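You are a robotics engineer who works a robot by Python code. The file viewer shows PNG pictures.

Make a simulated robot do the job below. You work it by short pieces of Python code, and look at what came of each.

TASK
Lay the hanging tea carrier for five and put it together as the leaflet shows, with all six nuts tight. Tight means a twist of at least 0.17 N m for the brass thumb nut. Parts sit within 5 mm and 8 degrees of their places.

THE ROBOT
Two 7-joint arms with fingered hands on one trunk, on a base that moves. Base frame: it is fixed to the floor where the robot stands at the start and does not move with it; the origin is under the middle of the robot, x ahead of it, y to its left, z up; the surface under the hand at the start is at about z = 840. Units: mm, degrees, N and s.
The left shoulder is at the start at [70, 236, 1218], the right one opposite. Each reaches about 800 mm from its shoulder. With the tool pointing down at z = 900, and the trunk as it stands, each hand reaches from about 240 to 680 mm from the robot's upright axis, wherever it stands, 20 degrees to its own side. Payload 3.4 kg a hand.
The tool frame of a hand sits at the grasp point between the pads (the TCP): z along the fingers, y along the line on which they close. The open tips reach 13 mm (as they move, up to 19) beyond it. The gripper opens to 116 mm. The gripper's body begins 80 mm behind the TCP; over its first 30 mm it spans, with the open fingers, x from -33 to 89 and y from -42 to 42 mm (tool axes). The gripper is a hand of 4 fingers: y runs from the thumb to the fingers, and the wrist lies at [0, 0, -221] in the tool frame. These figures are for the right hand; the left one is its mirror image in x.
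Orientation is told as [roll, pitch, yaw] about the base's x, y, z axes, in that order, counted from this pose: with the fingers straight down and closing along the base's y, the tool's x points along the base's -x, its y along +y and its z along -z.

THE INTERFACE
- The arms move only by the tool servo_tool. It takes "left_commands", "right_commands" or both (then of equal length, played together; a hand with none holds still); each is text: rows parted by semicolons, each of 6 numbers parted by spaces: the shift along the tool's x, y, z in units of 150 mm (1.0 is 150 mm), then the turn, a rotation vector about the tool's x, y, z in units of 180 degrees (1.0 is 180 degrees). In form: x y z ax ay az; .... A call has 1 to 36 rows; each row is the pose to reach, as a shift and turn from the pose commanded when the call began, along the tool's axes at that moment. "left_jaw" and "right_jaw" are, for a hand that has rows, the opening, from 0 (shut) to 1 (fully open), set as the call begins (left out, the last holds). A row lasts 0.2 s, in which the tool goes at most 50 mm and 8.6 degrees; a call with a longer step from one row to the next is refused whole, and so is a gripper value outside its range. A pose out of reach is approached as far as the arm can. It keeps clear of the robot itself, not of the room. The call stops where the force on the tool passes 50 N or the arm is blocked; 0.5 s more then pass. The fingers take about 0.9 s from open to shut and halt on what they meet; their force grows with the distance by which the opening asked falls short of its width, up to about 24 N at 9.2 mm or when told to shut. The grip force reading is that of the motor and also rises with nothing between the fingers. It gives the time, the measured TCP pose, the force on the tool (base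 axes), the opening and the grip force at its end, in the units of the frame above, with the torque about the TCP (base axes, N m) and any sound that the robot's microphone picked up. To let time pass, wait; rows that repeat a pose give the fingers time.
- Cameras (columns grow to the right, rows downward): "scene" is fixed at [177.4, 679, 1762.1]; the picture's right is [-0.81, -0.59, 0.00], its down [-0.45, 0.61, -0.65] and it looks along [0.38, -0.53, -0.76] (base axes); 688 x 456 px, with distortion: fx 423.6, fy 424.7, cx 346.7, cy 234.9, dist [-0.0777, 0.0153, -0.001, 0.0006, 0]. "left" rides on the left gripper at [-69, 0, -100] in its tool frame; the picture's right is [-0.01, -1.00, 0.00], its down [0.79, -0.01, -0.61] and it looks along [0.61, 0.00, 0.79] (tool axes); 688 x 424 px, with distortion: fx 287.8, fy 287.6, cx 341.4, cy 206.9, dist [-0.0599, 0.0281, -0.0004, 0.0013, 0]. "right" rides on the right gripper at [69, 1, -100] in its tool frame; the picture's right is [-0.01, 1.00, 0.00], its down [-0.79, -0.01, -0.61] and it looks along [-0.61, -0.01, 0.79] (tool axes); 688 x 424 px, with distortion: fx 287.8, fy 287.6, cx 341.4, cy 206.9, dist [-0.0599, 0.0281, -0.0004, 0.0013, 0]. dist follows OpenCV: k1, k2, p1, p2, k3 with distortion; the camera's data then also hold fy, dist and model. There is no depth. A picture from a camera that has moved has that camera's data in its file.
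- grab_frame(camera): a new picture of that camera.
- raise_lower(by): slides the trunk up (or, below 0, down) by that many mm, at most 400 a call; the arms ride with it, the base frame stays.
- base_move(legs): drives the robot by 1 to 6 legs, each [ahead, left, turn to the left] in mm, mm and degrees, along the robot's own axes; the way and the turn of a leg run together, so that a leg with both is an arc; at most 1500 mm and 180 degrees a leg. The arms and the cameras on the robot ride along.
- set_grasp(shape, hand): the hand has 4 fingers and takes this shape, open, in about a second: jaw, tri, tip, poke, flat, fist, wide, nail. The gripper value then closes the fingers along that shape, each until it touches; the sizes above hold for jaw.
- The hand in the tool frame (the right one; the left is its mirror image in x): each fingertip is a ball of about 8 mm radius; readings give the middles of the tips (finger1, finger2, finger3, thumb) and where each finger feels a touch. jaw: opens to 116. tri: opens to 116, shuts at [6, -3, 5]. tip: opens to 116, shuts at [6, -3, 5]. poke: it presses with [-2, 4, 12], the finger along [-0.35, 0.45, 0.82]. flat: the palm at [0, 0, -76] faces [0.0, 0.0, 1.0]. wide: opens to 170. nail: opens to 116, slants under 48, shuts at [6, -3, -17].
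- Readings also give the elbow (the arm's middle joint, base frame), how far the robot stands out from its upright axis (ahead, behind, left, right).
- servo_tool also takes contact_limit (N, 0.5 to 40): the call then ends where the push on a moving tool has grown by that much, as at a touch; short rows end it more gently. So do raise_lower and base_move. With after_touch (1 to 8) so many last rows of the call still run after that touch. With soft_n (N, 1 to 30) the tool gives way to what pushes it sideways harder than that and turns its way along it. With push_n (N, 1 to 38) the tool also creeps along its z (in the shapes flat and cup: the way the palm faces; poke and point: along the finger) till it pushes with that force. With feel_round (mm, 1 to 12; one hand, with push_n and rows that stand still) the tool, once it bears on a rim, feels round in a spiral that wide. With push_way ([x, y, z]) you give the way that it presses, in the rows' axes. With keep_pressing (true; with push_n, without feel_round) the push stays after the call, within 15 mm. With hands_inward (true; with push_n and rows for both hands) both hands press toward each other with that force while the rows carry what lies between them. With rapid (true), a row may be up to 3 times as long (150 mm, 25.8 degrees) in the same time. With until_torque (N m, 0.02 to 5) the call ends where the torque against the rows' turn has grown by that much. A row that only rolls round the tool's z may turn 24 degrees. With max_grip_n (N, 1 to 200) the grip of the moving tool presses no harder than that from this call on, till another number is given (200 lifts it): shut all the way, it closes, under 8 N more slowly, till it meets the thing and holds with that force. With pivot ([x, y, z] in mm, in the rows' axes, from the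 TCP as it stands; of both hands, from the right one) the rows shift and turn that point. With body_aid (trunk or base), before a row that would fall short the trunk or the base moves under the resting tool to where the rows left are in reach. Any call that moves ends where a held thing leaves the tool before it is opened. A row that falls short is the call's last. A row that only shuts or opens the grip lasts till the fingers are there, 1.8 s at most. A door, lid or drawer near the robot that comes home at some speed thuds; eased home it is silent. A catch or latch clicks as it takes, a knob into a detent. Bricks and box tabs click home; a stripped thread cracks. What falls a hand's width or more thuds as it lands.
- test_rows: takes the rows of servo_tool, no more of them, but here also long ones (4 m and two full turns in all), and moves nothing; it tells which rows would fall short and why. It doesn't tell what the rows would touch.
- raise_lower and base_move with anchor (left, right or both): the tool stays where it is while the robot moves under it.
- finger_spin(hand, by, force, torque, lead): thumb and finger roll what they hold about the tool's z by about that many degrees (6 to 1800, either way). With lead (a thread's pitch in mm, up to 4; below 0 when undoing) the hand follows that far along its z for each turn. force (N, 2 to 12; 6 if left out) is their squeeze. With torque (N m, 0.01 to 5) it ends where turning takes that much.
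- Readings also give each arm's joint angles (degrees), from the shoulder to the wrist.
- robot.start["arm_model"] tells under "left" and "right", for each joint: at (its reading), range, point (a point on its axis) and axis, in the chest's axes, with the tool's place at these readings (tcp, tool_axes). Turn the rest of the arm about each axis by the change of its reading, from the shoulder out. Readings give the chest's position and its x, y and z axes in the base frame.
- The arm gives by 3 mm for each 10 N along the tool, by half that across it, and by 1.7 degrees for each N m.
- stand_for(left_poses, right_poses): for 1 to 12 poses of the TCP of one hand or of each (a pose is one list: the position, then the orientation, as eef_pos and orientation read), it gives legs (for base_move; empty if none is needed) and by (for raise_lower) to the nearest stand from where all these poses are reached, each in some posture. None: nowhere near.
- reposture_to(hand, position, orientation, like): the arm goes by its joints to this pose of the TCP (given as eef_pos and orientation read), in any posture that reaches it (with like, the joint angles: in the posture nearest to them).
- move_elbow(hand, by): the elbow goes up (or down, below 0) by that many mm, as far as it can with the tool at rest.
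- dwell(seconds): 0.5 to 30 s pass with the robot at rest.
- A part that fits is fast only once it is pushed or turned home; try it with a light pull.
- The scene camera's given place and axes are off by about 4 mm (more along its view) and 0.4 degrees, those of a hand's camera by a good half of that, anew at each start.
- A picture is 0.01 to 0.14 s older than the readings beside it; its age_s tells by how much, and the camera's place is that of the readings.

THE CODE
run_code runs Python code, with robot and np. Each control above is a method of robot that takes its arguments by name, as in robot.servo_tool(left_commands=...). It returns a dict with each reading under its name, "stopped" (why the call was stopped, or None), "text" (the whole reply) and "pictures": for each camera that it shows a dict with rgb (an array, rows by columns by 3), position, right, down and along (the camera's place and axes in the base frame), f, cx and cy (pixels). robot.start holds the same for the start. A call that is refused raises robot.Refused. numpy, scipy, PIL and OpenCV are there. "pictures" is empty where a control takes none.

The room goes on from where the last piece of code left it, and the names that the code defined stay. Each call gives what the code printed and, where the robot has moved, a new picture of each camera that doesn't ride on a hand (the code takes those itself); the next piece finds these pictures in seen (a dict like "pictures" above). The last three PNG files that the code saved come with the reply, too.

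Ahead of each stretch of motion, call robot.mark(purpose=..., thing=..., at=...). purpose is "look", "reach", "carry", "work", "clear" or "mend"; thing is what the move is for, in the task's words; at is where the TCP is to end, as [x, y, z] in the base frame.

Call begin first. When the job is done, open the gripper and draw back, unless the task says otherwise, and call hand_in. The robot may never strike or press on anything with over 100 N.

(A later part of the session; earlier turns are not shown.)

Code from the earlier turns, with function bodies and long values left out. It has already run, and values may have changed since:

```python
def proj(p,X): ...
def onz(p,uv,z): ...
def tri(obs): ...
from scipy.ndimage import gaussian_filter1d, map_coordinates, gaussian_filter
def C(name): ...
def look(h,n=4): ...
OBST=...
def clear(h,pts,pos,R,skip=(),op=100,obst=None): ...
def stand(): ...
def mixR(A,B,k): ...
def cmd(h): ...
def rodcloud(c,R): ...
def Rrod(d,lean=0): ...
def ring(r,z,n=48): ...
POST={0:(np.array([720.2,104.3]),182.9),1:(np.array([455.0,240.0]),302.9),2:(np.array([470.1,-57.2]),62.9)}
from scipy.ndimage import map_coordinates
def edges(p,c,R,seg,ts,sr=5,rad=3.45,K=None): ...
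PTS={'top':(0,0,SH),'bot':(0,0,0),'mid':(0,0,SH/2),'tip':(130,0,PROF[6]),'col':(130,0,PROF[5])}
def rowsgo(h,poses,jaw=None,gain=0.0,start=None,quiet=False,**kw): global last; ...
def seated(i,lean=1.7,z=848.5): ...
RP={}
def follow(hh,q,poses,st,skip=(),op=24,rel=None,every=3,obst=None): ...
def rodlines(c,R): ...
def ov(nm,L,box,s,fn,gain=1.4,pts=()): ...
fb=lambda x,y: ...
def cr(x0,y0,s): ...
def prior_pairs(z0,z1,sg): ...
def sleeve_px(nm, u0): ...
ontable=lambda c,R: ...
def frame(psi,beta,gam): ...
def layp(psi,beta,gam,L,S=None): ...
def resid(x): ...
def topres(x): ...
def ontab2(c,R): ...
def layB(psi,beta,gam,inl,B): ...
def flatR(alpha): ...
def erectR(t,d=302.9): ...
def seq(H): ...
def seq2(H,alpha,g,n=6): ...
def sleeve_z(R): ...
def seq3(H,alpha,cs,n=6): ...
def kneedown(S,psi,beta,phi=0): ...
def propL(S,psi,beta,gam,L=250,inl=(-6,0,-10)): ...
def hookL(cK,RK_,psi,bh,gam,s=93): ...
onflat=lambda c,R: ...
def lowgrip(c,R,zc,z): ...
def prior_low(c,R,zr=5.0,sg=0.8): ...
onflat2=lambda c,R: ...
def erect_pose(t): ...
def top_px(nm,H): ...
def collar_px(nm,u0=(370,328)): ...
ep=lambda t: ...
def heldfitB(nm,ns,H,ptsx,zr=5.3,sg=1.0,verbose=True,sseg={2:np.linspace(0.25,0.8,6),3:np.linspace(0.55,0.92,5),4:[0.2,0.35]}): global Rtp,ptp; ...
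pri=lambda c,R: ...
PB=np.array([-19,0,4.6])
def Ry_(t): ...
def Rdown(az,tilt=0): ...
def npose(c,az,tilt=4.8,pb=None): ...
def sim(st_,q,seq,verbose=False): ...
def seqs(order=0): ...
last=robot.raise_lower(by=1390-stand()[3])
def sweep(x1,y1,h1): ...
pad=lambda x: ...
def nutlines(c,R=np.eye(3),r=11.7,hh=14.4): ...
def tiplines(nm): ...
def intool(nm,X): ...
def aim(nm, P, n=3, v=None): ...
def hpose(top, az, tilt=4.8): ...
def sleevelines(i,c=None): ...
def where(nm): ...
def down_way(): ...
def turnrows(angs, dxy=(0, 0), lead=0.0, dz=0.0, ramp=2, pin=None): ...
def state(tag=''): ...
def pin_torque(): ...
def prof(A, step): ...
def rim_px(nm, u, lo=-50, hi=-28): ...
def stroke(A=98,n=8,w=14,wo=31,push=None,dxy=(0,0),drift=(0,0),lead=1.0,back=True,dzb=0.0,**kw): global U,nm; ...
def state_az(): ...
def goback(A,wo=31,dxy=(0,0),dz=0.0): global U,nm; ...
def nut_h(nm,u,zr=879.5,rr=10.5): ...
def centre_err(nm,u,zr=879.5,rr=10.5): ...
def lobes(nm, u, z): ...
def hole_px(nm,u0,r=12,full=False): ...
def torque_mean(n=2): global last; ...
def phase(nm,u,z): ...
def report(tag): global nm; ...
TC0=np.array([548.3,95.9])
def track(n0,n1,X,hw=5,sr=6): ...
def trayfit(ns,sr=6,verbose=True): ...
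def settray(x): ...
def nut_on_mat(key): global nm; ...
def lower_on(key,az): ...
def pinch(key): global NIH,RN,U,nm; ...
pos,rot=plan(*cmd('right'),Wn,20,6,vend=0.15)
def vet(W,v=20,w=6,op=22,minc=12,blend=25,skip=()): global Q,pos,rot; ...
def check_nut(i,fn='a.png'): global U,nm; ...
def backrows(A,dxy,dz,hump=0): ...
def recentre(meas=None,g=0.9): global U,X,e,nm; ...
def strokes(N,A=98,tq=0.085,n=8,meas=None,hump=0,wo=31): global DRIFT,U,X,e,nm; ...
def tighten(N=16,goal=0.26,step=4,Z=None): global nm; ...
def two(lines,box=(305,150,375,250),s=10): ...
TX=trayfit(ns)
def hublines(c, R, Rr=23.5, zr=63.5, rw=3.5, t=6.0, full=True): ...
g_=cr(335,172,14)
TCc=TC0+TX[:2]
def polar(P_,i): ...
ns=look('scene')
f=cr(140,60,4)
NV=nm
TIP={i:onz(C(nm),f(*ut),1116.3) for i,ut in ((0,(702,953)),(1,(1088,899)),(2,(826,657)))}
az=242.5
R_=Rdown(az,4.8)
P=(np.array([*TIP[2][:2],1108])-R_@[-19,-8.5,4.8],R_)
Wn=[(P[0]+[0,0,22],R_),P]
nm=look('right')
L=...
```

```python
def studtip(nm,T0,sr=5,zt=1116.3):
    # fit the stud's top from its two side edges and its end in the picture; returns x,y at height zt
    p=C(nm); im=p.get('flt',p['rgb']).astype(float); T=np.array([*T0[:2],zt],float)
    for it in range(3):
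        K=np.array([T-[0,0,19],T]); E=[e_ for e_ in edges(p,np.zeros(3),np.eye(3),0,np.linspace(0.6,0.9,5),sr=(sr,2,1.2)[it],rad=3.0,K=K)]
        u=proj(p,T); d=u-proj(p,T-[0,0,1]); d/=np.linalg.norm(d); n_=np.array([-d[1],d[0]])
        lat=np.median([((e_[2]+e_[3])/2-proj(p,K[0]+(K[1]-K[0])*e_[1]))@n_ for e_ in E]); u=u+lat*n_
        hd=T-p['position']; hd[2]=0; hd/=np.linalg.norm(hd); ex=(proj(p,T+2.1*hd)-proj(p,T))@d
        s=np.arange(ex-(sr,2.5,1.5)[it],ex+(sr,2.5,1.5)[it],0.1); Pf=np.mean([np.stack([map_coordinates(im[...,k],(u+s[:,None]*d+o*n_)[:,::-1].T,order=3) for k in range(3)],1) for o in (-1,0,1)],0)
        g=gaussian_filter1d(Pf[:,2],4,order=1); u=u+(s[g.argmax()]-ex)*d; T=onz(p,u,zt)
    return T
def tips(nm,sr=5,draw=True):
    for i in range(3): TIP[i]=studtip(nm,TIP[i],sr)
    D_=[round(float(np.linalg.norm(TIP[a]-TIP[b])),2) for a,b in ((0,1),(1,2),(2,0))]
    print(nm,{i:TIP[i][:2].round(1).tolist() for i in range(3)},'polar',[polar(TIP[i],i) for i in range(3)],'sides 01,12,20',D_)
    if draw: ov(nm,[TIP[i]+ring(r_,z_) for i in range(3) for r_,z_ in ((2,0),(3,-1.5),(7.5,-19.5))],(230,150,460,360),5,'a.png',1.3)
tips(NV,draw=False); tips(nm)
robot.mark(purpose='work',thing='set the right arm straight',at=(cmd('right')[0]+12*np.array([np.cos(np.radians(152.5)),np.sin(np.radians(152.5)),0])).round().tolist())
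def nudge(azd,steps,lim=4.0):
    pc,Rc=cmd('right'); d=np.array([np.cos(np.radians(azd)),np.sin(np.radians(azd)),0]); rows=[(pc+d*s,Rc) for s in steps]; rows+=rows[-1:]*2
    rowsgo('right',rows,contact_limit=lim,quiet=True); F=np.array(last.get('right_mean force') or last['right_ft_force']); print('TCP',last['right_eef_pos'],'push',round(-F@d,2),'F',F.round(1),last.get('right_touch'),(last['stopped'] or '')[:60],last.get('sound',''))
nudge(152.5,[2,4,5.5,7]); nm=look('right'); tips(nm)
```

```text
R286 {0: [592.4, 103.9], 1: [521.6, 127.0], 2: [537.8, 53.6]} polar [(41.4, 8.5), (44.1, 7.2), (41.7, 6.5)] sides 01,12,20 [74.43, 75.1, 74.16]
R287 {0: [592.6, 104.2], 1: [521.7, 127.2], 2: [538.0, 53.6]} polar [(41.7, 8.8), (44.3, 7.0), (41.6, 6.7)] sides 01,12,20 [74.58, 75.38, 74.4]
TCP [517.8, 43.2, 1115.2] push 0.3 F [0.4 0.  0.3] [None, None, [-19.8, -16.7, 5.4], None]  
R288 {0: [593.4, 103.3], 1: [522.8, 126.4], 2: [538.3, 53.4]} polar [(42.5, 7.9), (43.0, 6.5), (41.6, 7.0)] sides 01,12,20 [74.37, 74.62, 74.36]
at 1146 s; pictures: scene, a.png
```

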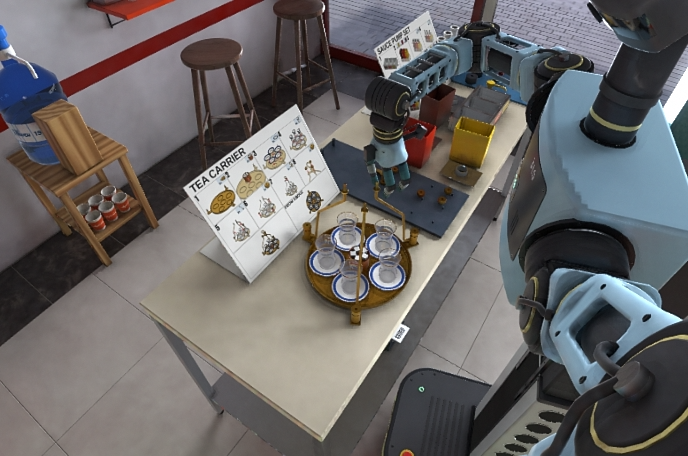

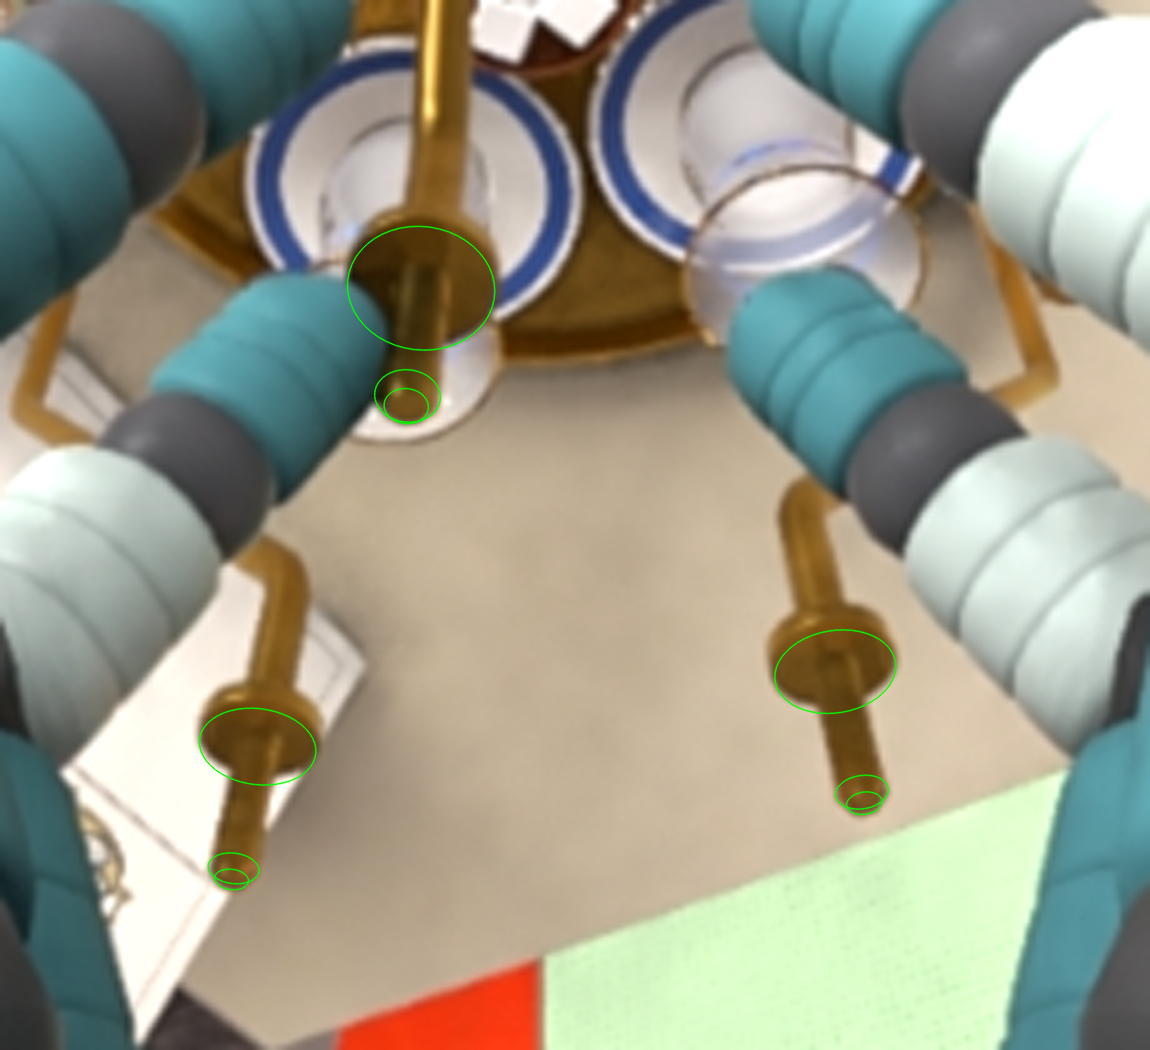

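```python
for k in range(3):
    nudge(152.5,[1,2],lim=5); nm=look('right',2); tips(nm)
    if last['stopped']: break
ns=look('scene'); print(trayfit(ns))
```

```text
TCP [515.1, 44.0, 1114.3] push 0.8 F [ 0.8 -0.3  0.1] [None, None, [-18.8, -18.2, 5.0], None]  
R289 {0: [594.4, 104.0], 1: [523.5, 127.5], 2: [537.8, 54.7]} polar [(43.5, 8.5), (43.5, 5.3), (40.7, 6.0)] sides 01,12,20 [74.75, 74.13, 75.06]
TCP [512.9, 45.3, 1115.1] push 2.0 F [ 1.7 -1.1  0. ] [None, None, [-20.1, -18.4, 5.3], None]  
R290 {0: [594.2, 104.5], 1: [523.1, 127.9], 2: [535.1, 56.3]} polar [(43.3, 9.1), (44.1, 5.4), (40.5, 2.9)] sides 01,12,20 [74.92, 72.6, 76.26]
TCP [511.2, 45.6, 1114.0] push 2.3 F [ 1.8 -1.4  0.1] [None, None, [-18.9, -16.5, 5.1], None]  
R291 {0: [594.1, 103.4], 1: [523.0, 126.4], 2: [532.6, 56.6]} polar [(43.2, 8.0), (42.9, 6.3), (41.5, 0.5)] sides 01,12,20 [74.73, 70.47, 77.34]
17 features; shift [ 2.97 -2.29] turn -0.48 rms 0.18
[ 2.97 -2.29 -0.48]
at 1149 s; pictures: scene, a.png
```

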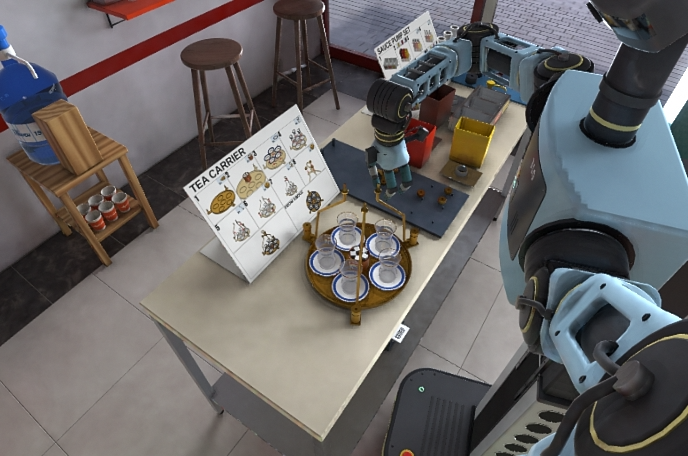

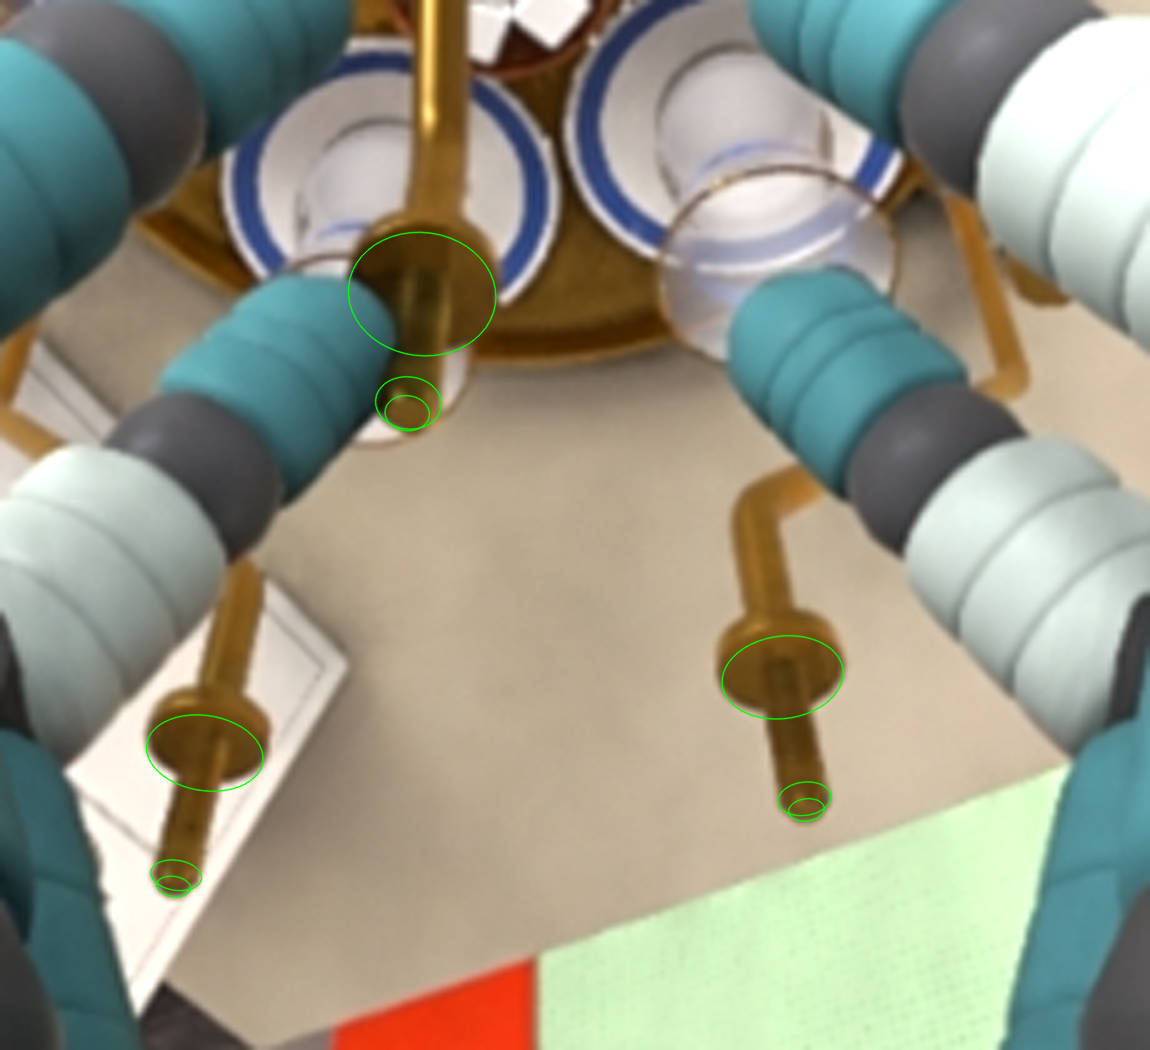

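```python
nudge(332.5,[2,4.5,6.5],lim=5); nm=look('right',2); tips(nm)
```

```text
TCP [515.7, 44.1, 1113.7] push -0.05 F [ 0.  -0.1  0. ] None  
R292 {0: [593.4, 104.0], 1: [522.8, 127.0], 2: [532.1, 57.6]} polar [(42.5, 8.6), (43.6, 6.2), (40.8, -0.4)] sides 01,12,20 [74.31, 70.05, 76.89]
at 1150 s; pictures: scene, a.png
```

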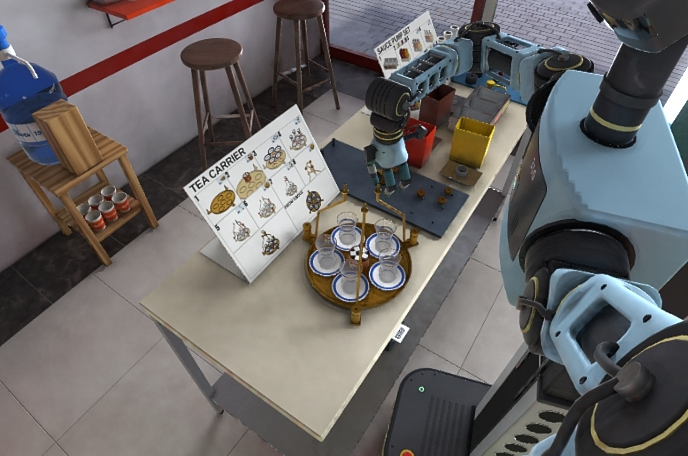

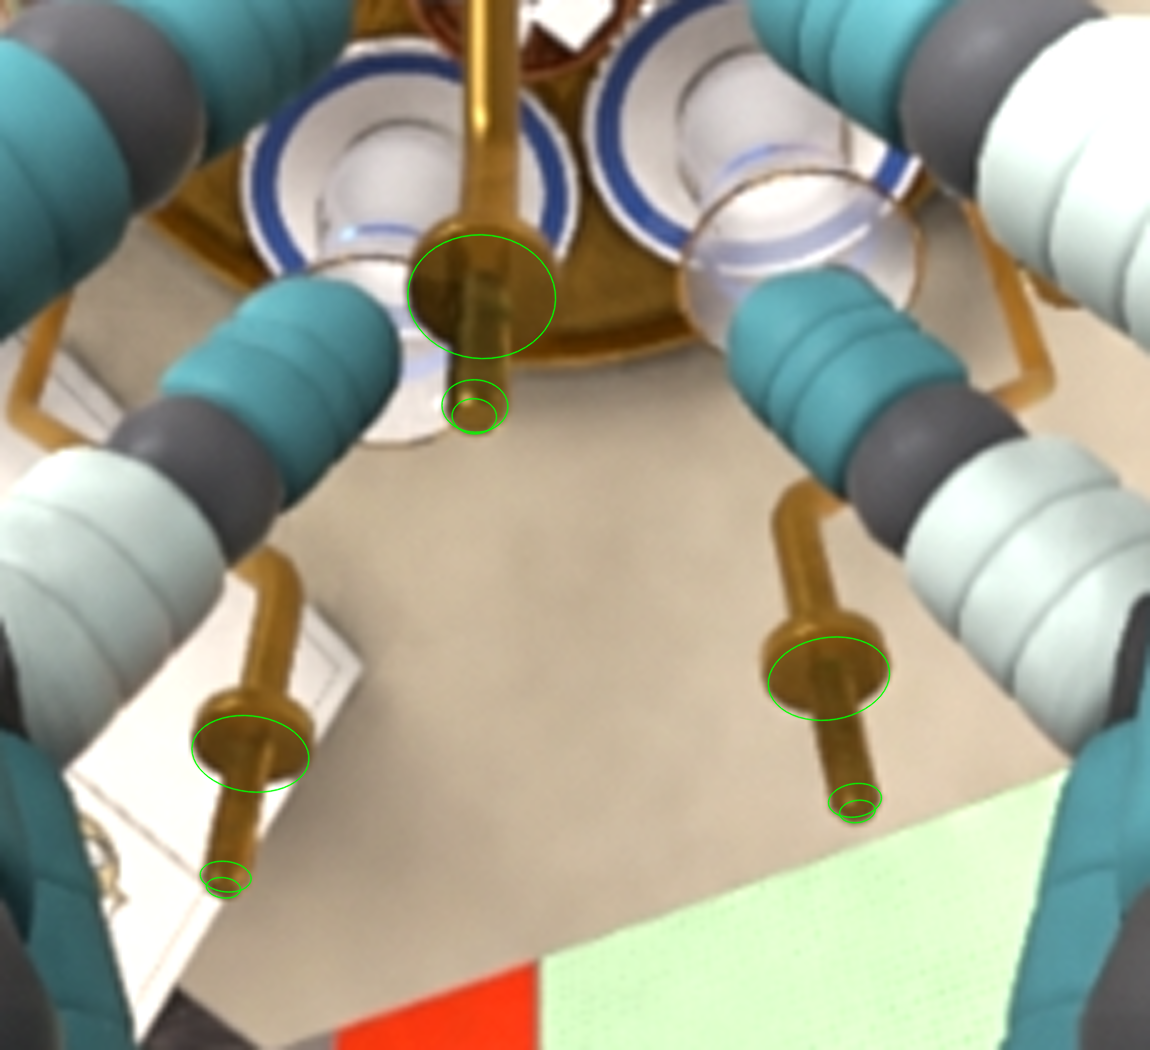

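```python
def goto_tip(i,az):
    global nm
    p0,R0=cmd('right'); R_=Rdown(az,4.8); P=(np.array([*TIP[i][:2],1108])-R_@[-19,-8.5,4.8],R_); Rm=mixR(R0,R_,0.5)
    c0=p0+R0@PB; c1=P[0]+R_@PB
    Wn=[(p0+[0,0,27],mixR(R0,R_,0.04)),((c0+c1)/2+[0,0,32]-Rm@PB,Rm),(P[0]+[0,0,27],mixR(R0,R_,0.98)),P]
    assert vet(Wn,v=16,w=8.4,op=32,minc=2,blend=12); rowsgo('right',list(zip(pos,rot)))
    nm=look('right'); tips(nm); print('stud in tool',intool(nm,TIP[i]-[0,0,8]).round(1))
def setrods():
    for i in range(3):
        a_=np.degrees(np.arctan2(*(TIP[i][:2]-POST[i][0])[::-1])); RP[i]=(np.array([*POST[i][0],849.3]),Rrod(a_,0)); OBST['P%d'%i]=rodcloud(*RP[i])
TIP[0][:2]=[593.0,102.6]; TIP[1][:2]=[522.4,125.8]; setrods()
robot.mark(purpose='reach',thing='tip of the far arm, to set it straight',at=npose((*TIP[0][:2],1108),2.5)[0].round().tolist())
goto_tip(0,362.5)
```

```text
19 rows; nearest [((6, 'P0', 'dist'), 16), ((6, 'P0', 'dist'), 17), ((6, 'P0', 'dist'), 18)] q end [  77.   48.  -85.  109. -104.   88.  -14.] margin 16.0 every row is in reach
t 1154.4 stopped None base [116.2, 116.5, 18.6] chest z 1391.3
right [613.2, 93.0, 1114.4] [-0.1, 4.6, -177.7] F [-0.4, -0.3, 1.0] T [0.01, -0.02, 0.06] w 32.9 g 0.1 q [76.0, 48.8, -83.3, 108.7, -104.4, 87.9, -14.4]
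  >> stops so far: 1
  err [ 1.32 -1.92  0.03]
R293 {0: [592.9, 101.4], 1: [521.9, 124.5], 2: [531.3, 55.1]} polar [(41.8, 6.0), (41.9, 8.2), (43.4, 0.0)] sides 01,12,20 [74.61, 70.03, 77.03]
stud in tool [-20.   -9.4   4.3]
at 1154 s; pictures: scene, a.png
```

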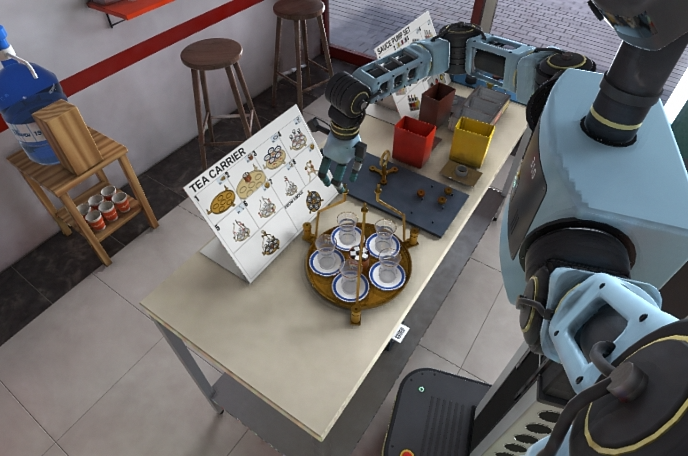

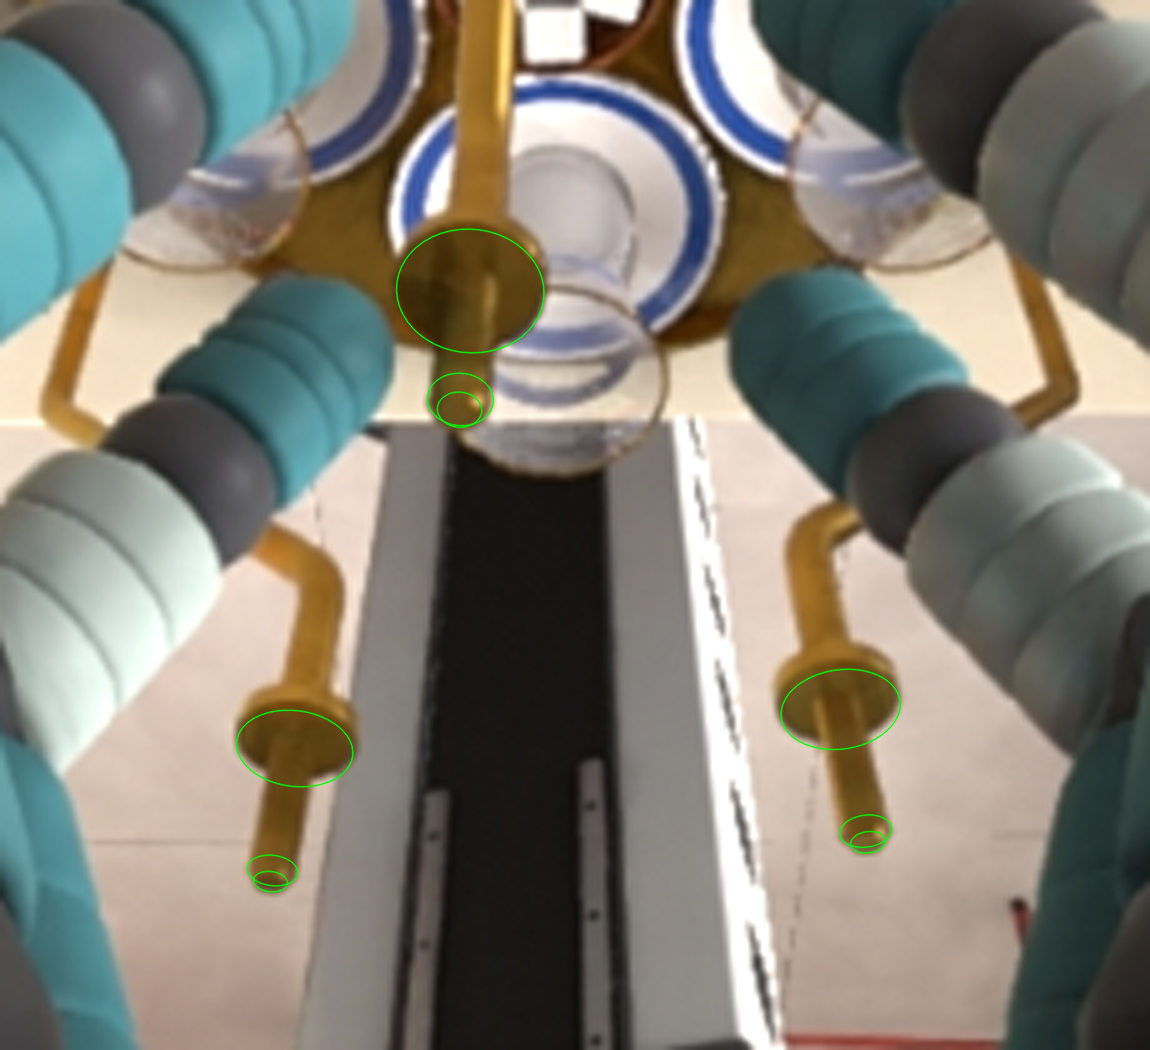

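```python
robot.mark(purpose='work',thing='set the far arm straight',at=(cmd('right')[0]+[0.5,-11,0]).round().tolist())
side=lambda a,b:float(np.linalg.norm(TIP[a]-TIP[b]))
nudge(272.5,[2,4,6,7.5,9],lim=5); nm=look('right',2); tips(nm,sr=9)
for k in range(6):
    need=(side(2,0)-73.35)*2
    if need<0.5 or last['stopped']: break
    s=min(need*0.8+0.3,2.5); nudge(272.5,[s/2,s],lim=5); nm=look('right',2); tips(nm)
```

```text
TCP [613.0, 85.8, 1113.7] push 1.3 F [-0.2  1.3  0.4] [None, None, [-19.7, -17.2, 5.2], None]  
R294 {0: [591.9, 98.5], 1: [521.7, 123.8], 2: [537.2, 61.7]} polar [(40.8, 3.1), (41.4, 8.8), (34.8, 2.2)] sides 01,12,20 [74.68, 63.98, 65.93]
at 1156 s; pictures: scene, a.png
```

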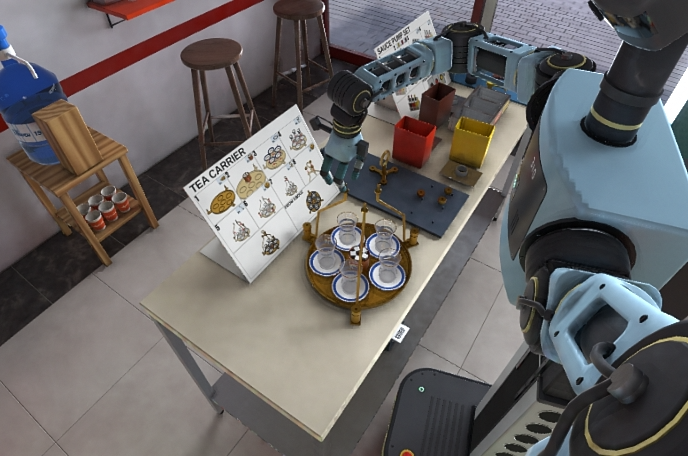

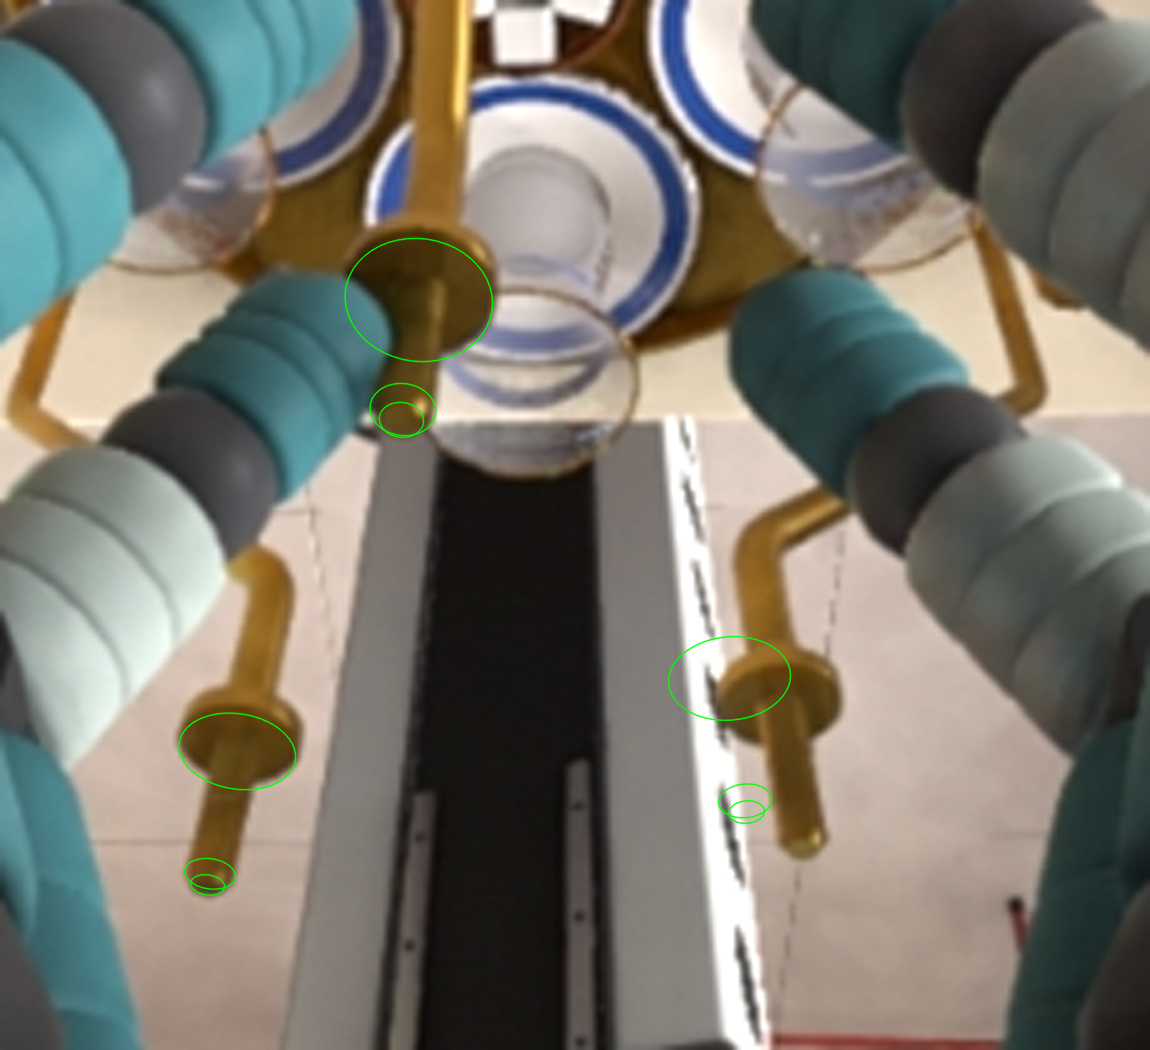

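```python
TIP[2][:2]=[531.3,55.3]; tips(nm,sr=4)
def straighten(i,azd,ref,goal=73.35):
    global nm
    d=np.array([np.cos(np.radians(azd)),np.sin(np.radians(azd)),0])
    for k in range(6):
        need=(side(i,ref)-goal)*2
        if need<0.5 or last['stopped']: break
        s=min(need*0.8+0.2,2.5); nudge(azd,[s/2,s],lim=5); TIP[i]=TIP[i]+d*s*0.8; nm=look('right',2); tips(nm,sr=4)
straighten(0,272.5,2)
```

```text
R294 {0: [591.9, 98.4], 1: [521.7, 123.8], 2: [530.8, 54.4]} polar [(40.8, 3.1), (41.4, 8.8), (44.2, -0.1)] sides 01,12,20 [74.68, 69.98, 75.36]
TCP [612.8, 83.2, 1113.9] push 1.9 F [ 0.   1.9 -0.4] [None, None, [-20.1, -18.3, 4.8], None]  
R295 {0: [592.8, 96.8], 1: [522.5, 124.9], 2: [531.7, 55.6]} polar [(41.6, 1.4), (41.9, 7.5), (42.8, 0.2)] sides 01,12,20 [75.74, 69.95, 73.73]
TCP [612.9, 82.4, 1114.6] push 1.18 F [-0.2  1.2  0.1] [None, None, [-19.5, -16.8, 4.7], None]  
R296 {0: [592.0, 95.1], 1: [521.1, 125.2], 2: [530.3, 55.7]} polar [(40.7, -0.3), (42.9, 8.6), (43.3, -1.1)] sides 01,12,20 [77.05, 70.1, 73.21]
at 1158 s; pictures: scene, a.png
```

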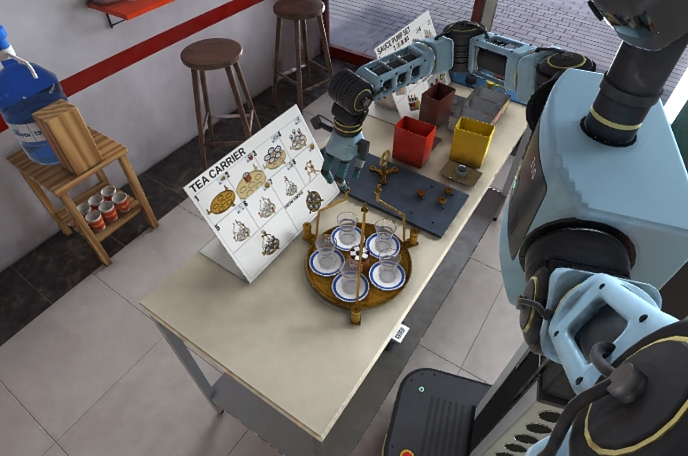

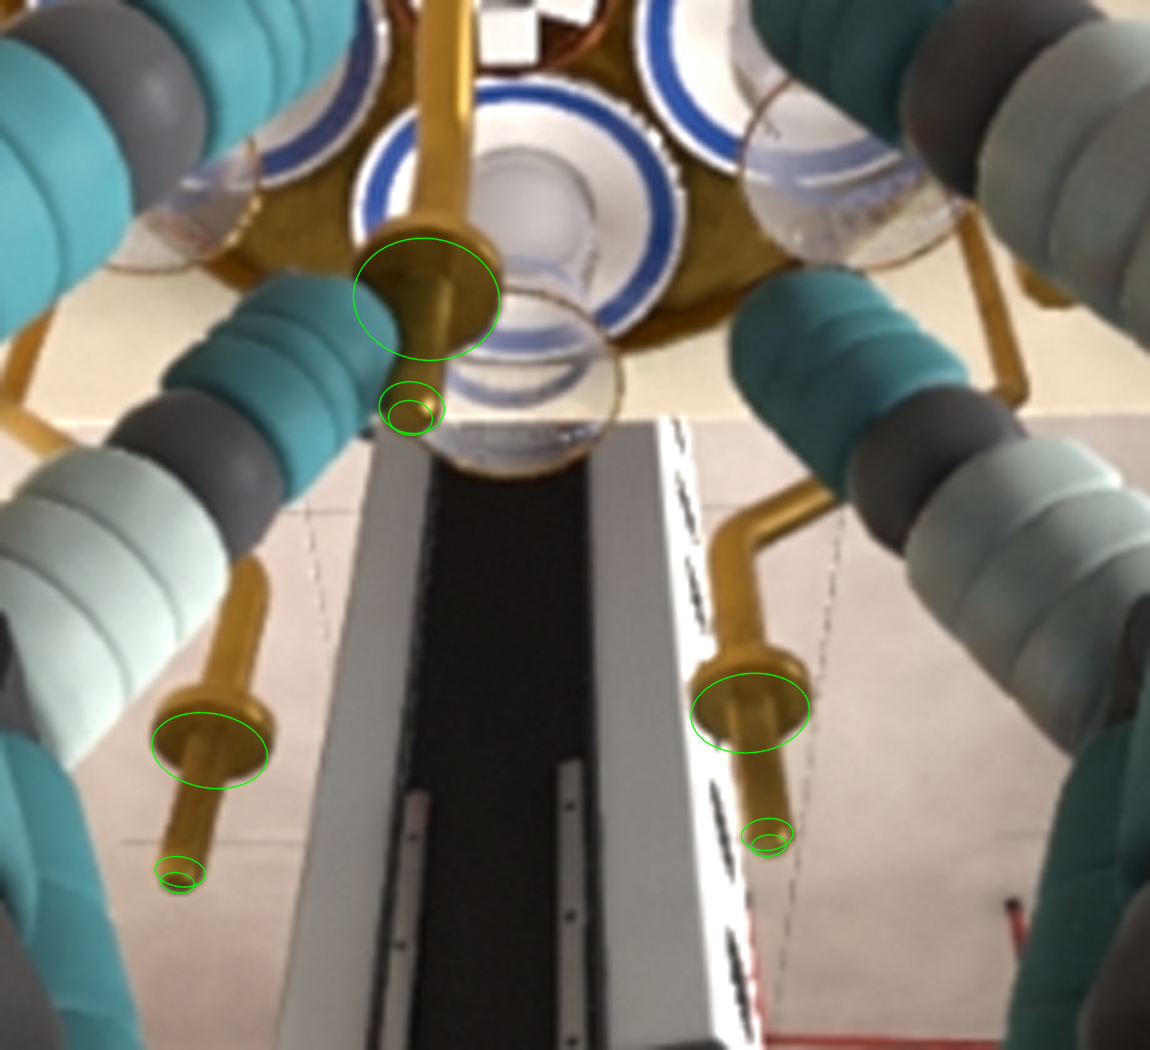

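```python
import inspect
setrods()
R_=Rdown(122.5,4.8); P=np.array([*TIP[1][:2],1108])-R_@[-19,-8.5,4.8]
robot.mark(purpose='reach',thing='top stud of the third arm',at=P.round().tolist())
p0,R0=cmd('right'); Rm=mixR(R0,R_,0.5); d=np.array([np.cos(np.radians(92.5)),np.sin(np.radians(92.5)),0])
c0=p0+R0@PB; c1=P+R_@PB
Wn=[(p0+d*4.5+[0,0,3],R0),(p0+d*5+[0,0,27],mixR(R0,R_,0.04)),((c0+c1)/2+[0,0,32]-Rm@PB,Rm),(P+[0,0,27],mixR(R0,R_,0.98)),(P,R_)]
print(vet(Wn,v=16,w=8.4,op=32,minc=2,blend=4)); print(np.round(pos[:6],1)); print([ (clear('right',pts,p_,R__,(),32)[0]) for pts,p_,R__ in zip(follow('right',np.array(last['right_joint angles']),list(zip(pos,rot)),stand(),every=0)[1],pos,rot)])
```

```text
20 rows; nearest [((5, 'P0', 'dist'), 0), ((6, 'P0', 'dist'), 1), ((6, 'P1', 'dist'), 17)] q end [  77.   43.  -87.  117.  -98.   85. -120.] margin 25.0 every row is in reach
True
[[ 612.3   86.5 1117.9]
 [ 612.2   87.3 1128.6]
 [ 610.9   88.7 1141.5]
 [ 604.7   93.7 1142.3]
 [ 598.5   98.8 1143. ]
 [ 592.3  103.8 1143.7]]
[(5, 'P0', 'dist'), (6, 'P0', 'dist'), (14, 'P0', 'dist'), (19, 'P0', 'dist'), (23, 'P0', 'dist'), (21, 'P0', 'dist'), (18, 'P0', 'dist'), (16, 'P0', 'dist'), (16, 'P0', 'dist'), (17, 'P0', 'dist'), (17, 'P1', 'dist'), (15, 'P1', 'dist'), (14, 'P1', 'dist'), (14, 'P1', 'dist'), (14, 'P1', 'dist'), (15, 'P1', 'dist'), (12, 'P1', 'dist'), (6, 'P1', 'dist'), (6, 'P1', 'dist'), (6, 'P1', 'dist')]
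at 1158 s; pictures: scene
```

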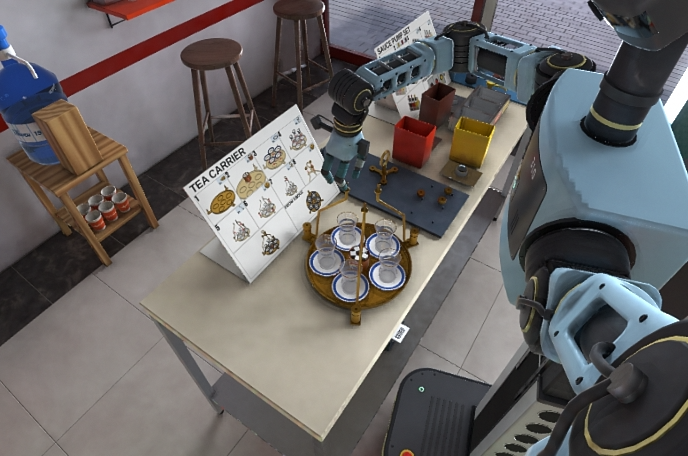

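```python
rowsgo('right',list(zip(pos,rot)))
nm=look('right'); tips(nm); print('stud in tool',intool(nm,TIP[1]-[0,0,8]).round(1))
```

```text
t 1163.1 stopped None base [116.2, 116.5, 18.6] chest z 1388.3
right [519.7, 144.7, 1115.8] [0.1, 5.2, -57.4] F [0.0, 0.2, 0.0] T [-0.02, -0.01, 0.03] w 32.3 g 0.0 q [77.9, 43.8, -86.9, 117.6, -97.7, 84.8, -120.7]
  >> stops so far: 1
  err [ 1.38 -0.65  1.43]
R297 {0: [595.1, 93.0], 1: [518.1, 125.7], 2: [532.9, 54.5]} polar [(43.7, -2.5), (44.9, 10.8), (43.2, 1.8)] sides 01,12,20 [83.66, 72.73, 73.17]
stud in tool [-16.2 -12.2   6.3]
at 1163 s; pictures: scene, a.png
```

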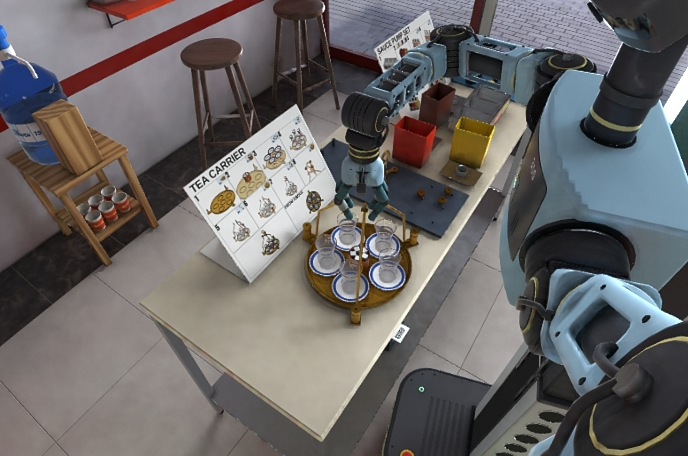

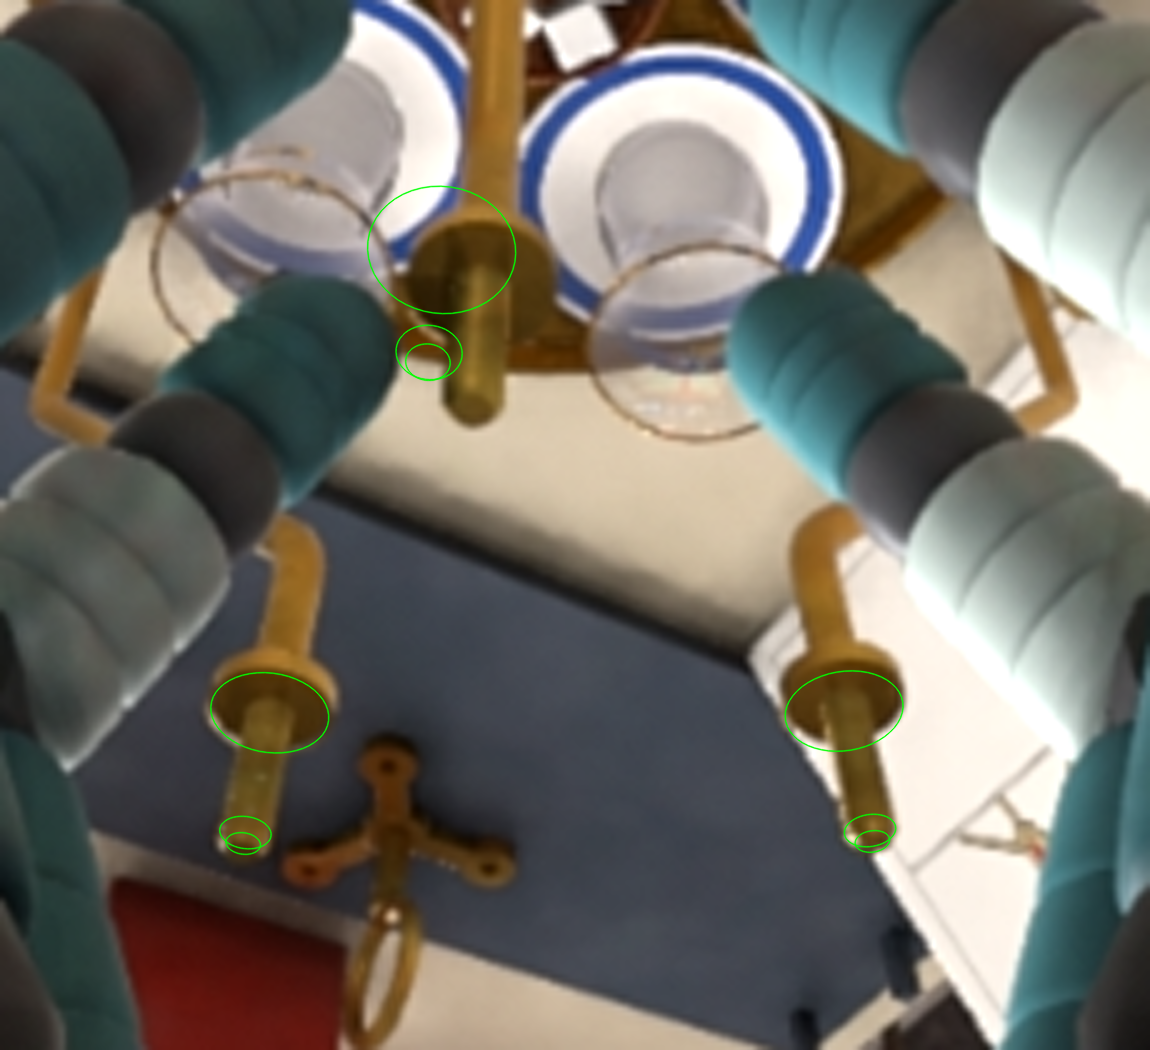

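```python
TIP[1]=onz(C(nm),np.array([230+472/5,150+402/5]),1116.3); tips(nm,sr=3); print('stud in tool',intool(nm,TIP[1]-[0,0,8]).round(1))
```

```text
R297 {0: [595.1, 93.0], 1: [524.0, 123.2], 2: [532.9, 54.5]} polar [(43.7, -2.5), (39.6, 7.1), (43.2, 1.8)] sides 01,12,20 [77.22, 69.32, 73.17]
stud in tool [-21.4  -8.5   5.8]
at 1163 s; pictures: a.png
```

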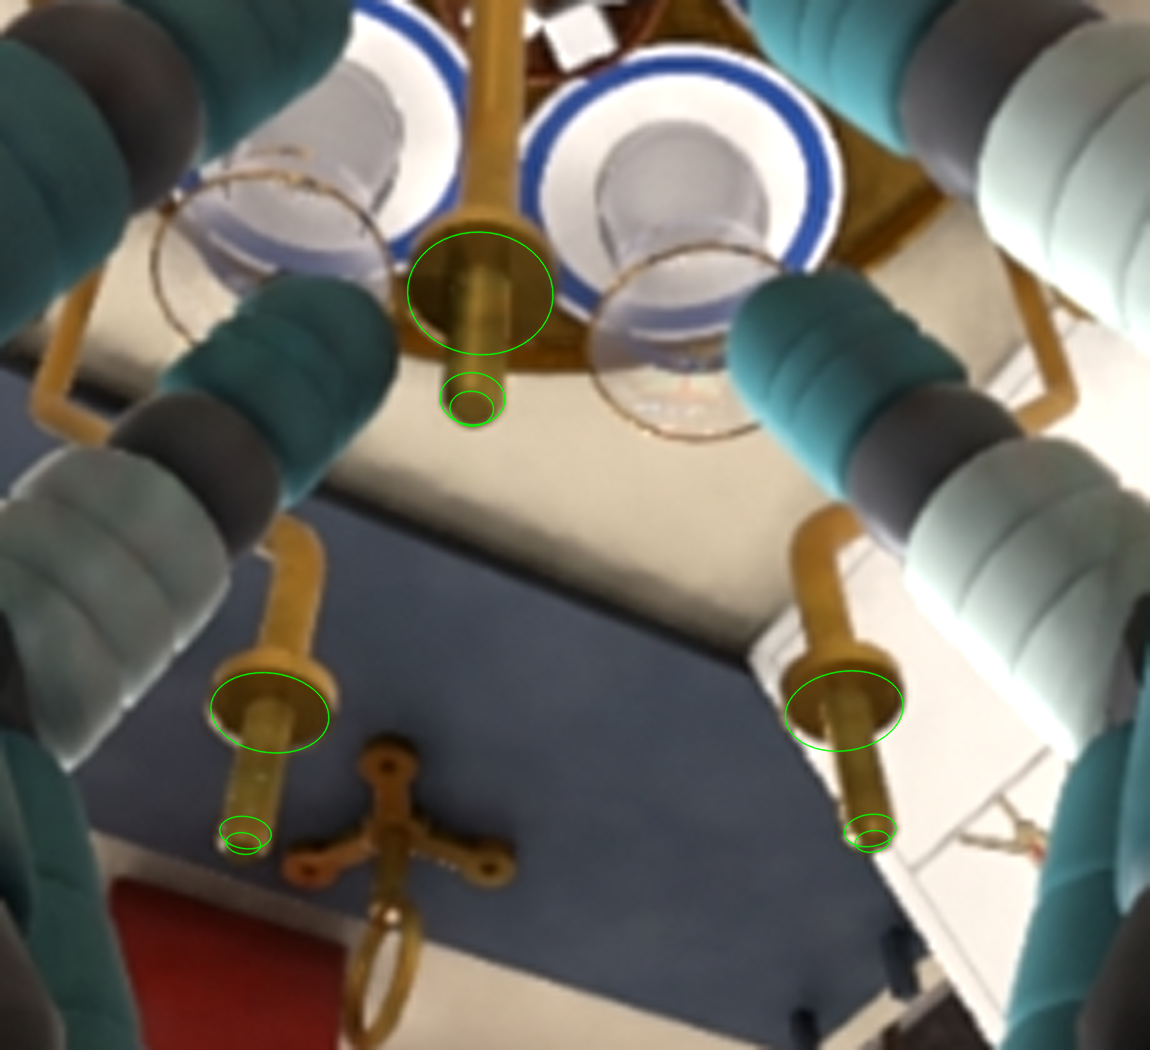

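```python
robot.mark(purpose='work',thing='third arm: straighten it for the hub',at=(cmd('right')[0]+[10,6.4,0]).round().tolist())
nudge(32.5,[2,4,6,7.5,9],lim=5)
d=np.array([np.cos(np.radians(32.5)),np.sin(np.radians(32.5)),0]); TIP[1]=TIP[1]+d*3.5
nm=look('right',2); tips(nm,sr=4)
```

```text
TCP [526.0, 149.6, 1116.2] push 0.95 F [-0.8 -0.5  0.2] [None, None, [-18.8, -17.9, 5.1], None]  
R298 {0: [594.4, 94.0], 1: [525.4, 124.6], 2: [532.8, 53.9]} polar [(43.1, -1.4), (40.1, 5.3), (43.8, 2.0)] sides 01,12,20 [75.52, 71.12, 73.56]
at 1165 s; pictures: scene, a.png
```

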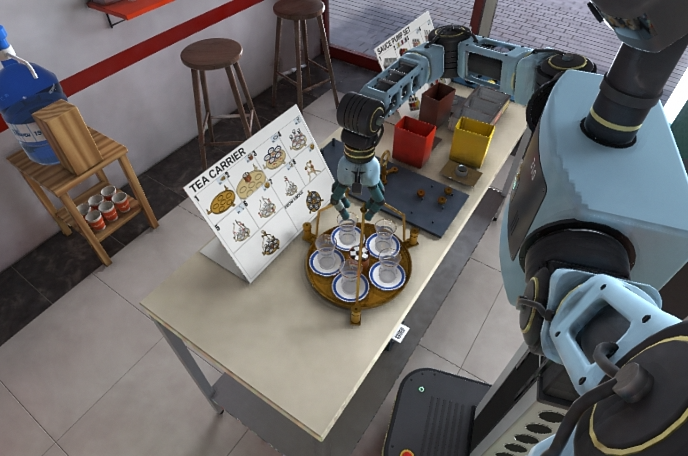

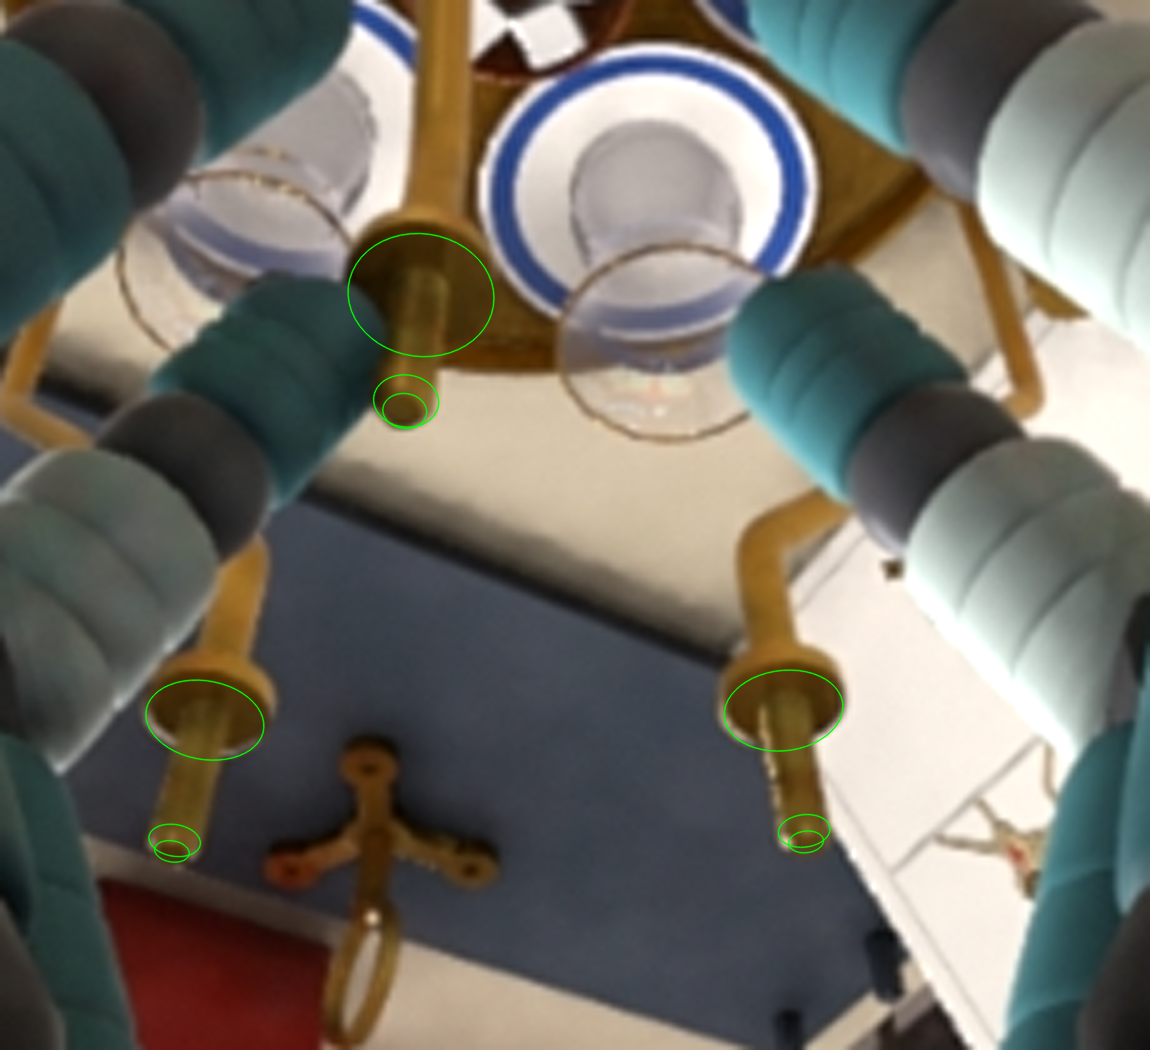

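```python
for k in range(4):
    need=side(0,1)-side(1,2)
    if need<0.6 or last['stopped']: break
    s=min(need*0.85+0.1,3.2); nudge(32.5,[s/2,s],lim=5); TIP[1]=TIP[1]+d*s*0.8; nm=look('right',3); tips(nm,sr=4)
```

```text
TCP [528.4, 151.1, 1115.6] push 1.25 F [-1.3 -0.3 -0.3] [None, None, [-19.2, -18.6, 4.8], None]  
R299 {0: [594.3, 96.0], 1: [527.5, 126.7], 2: [532.8, 55.5]} polar [(43.0, 0.6), (40.7, 2.3), (42.4, 1.2)] sides 01,12,20 [73.52, 71.43, 73.7]
TCP [529.9, 152.0, 1116.2] push 2.11 F [-1.7 -1.3  0.1] [None, None, [-18.6, -16.6, 4.7], None]  
R300 {0: [594.7, 94.9], 1: [529.8, 127.2], 2: [532.6, 53.8]} polar [(43.3, -0.5), (39.9, 0.1), (43.9, 1.8)] sides 01,12,20 [72.43, 73.46, 74.44]
at 1167 s; pictures: scene, a.png
```

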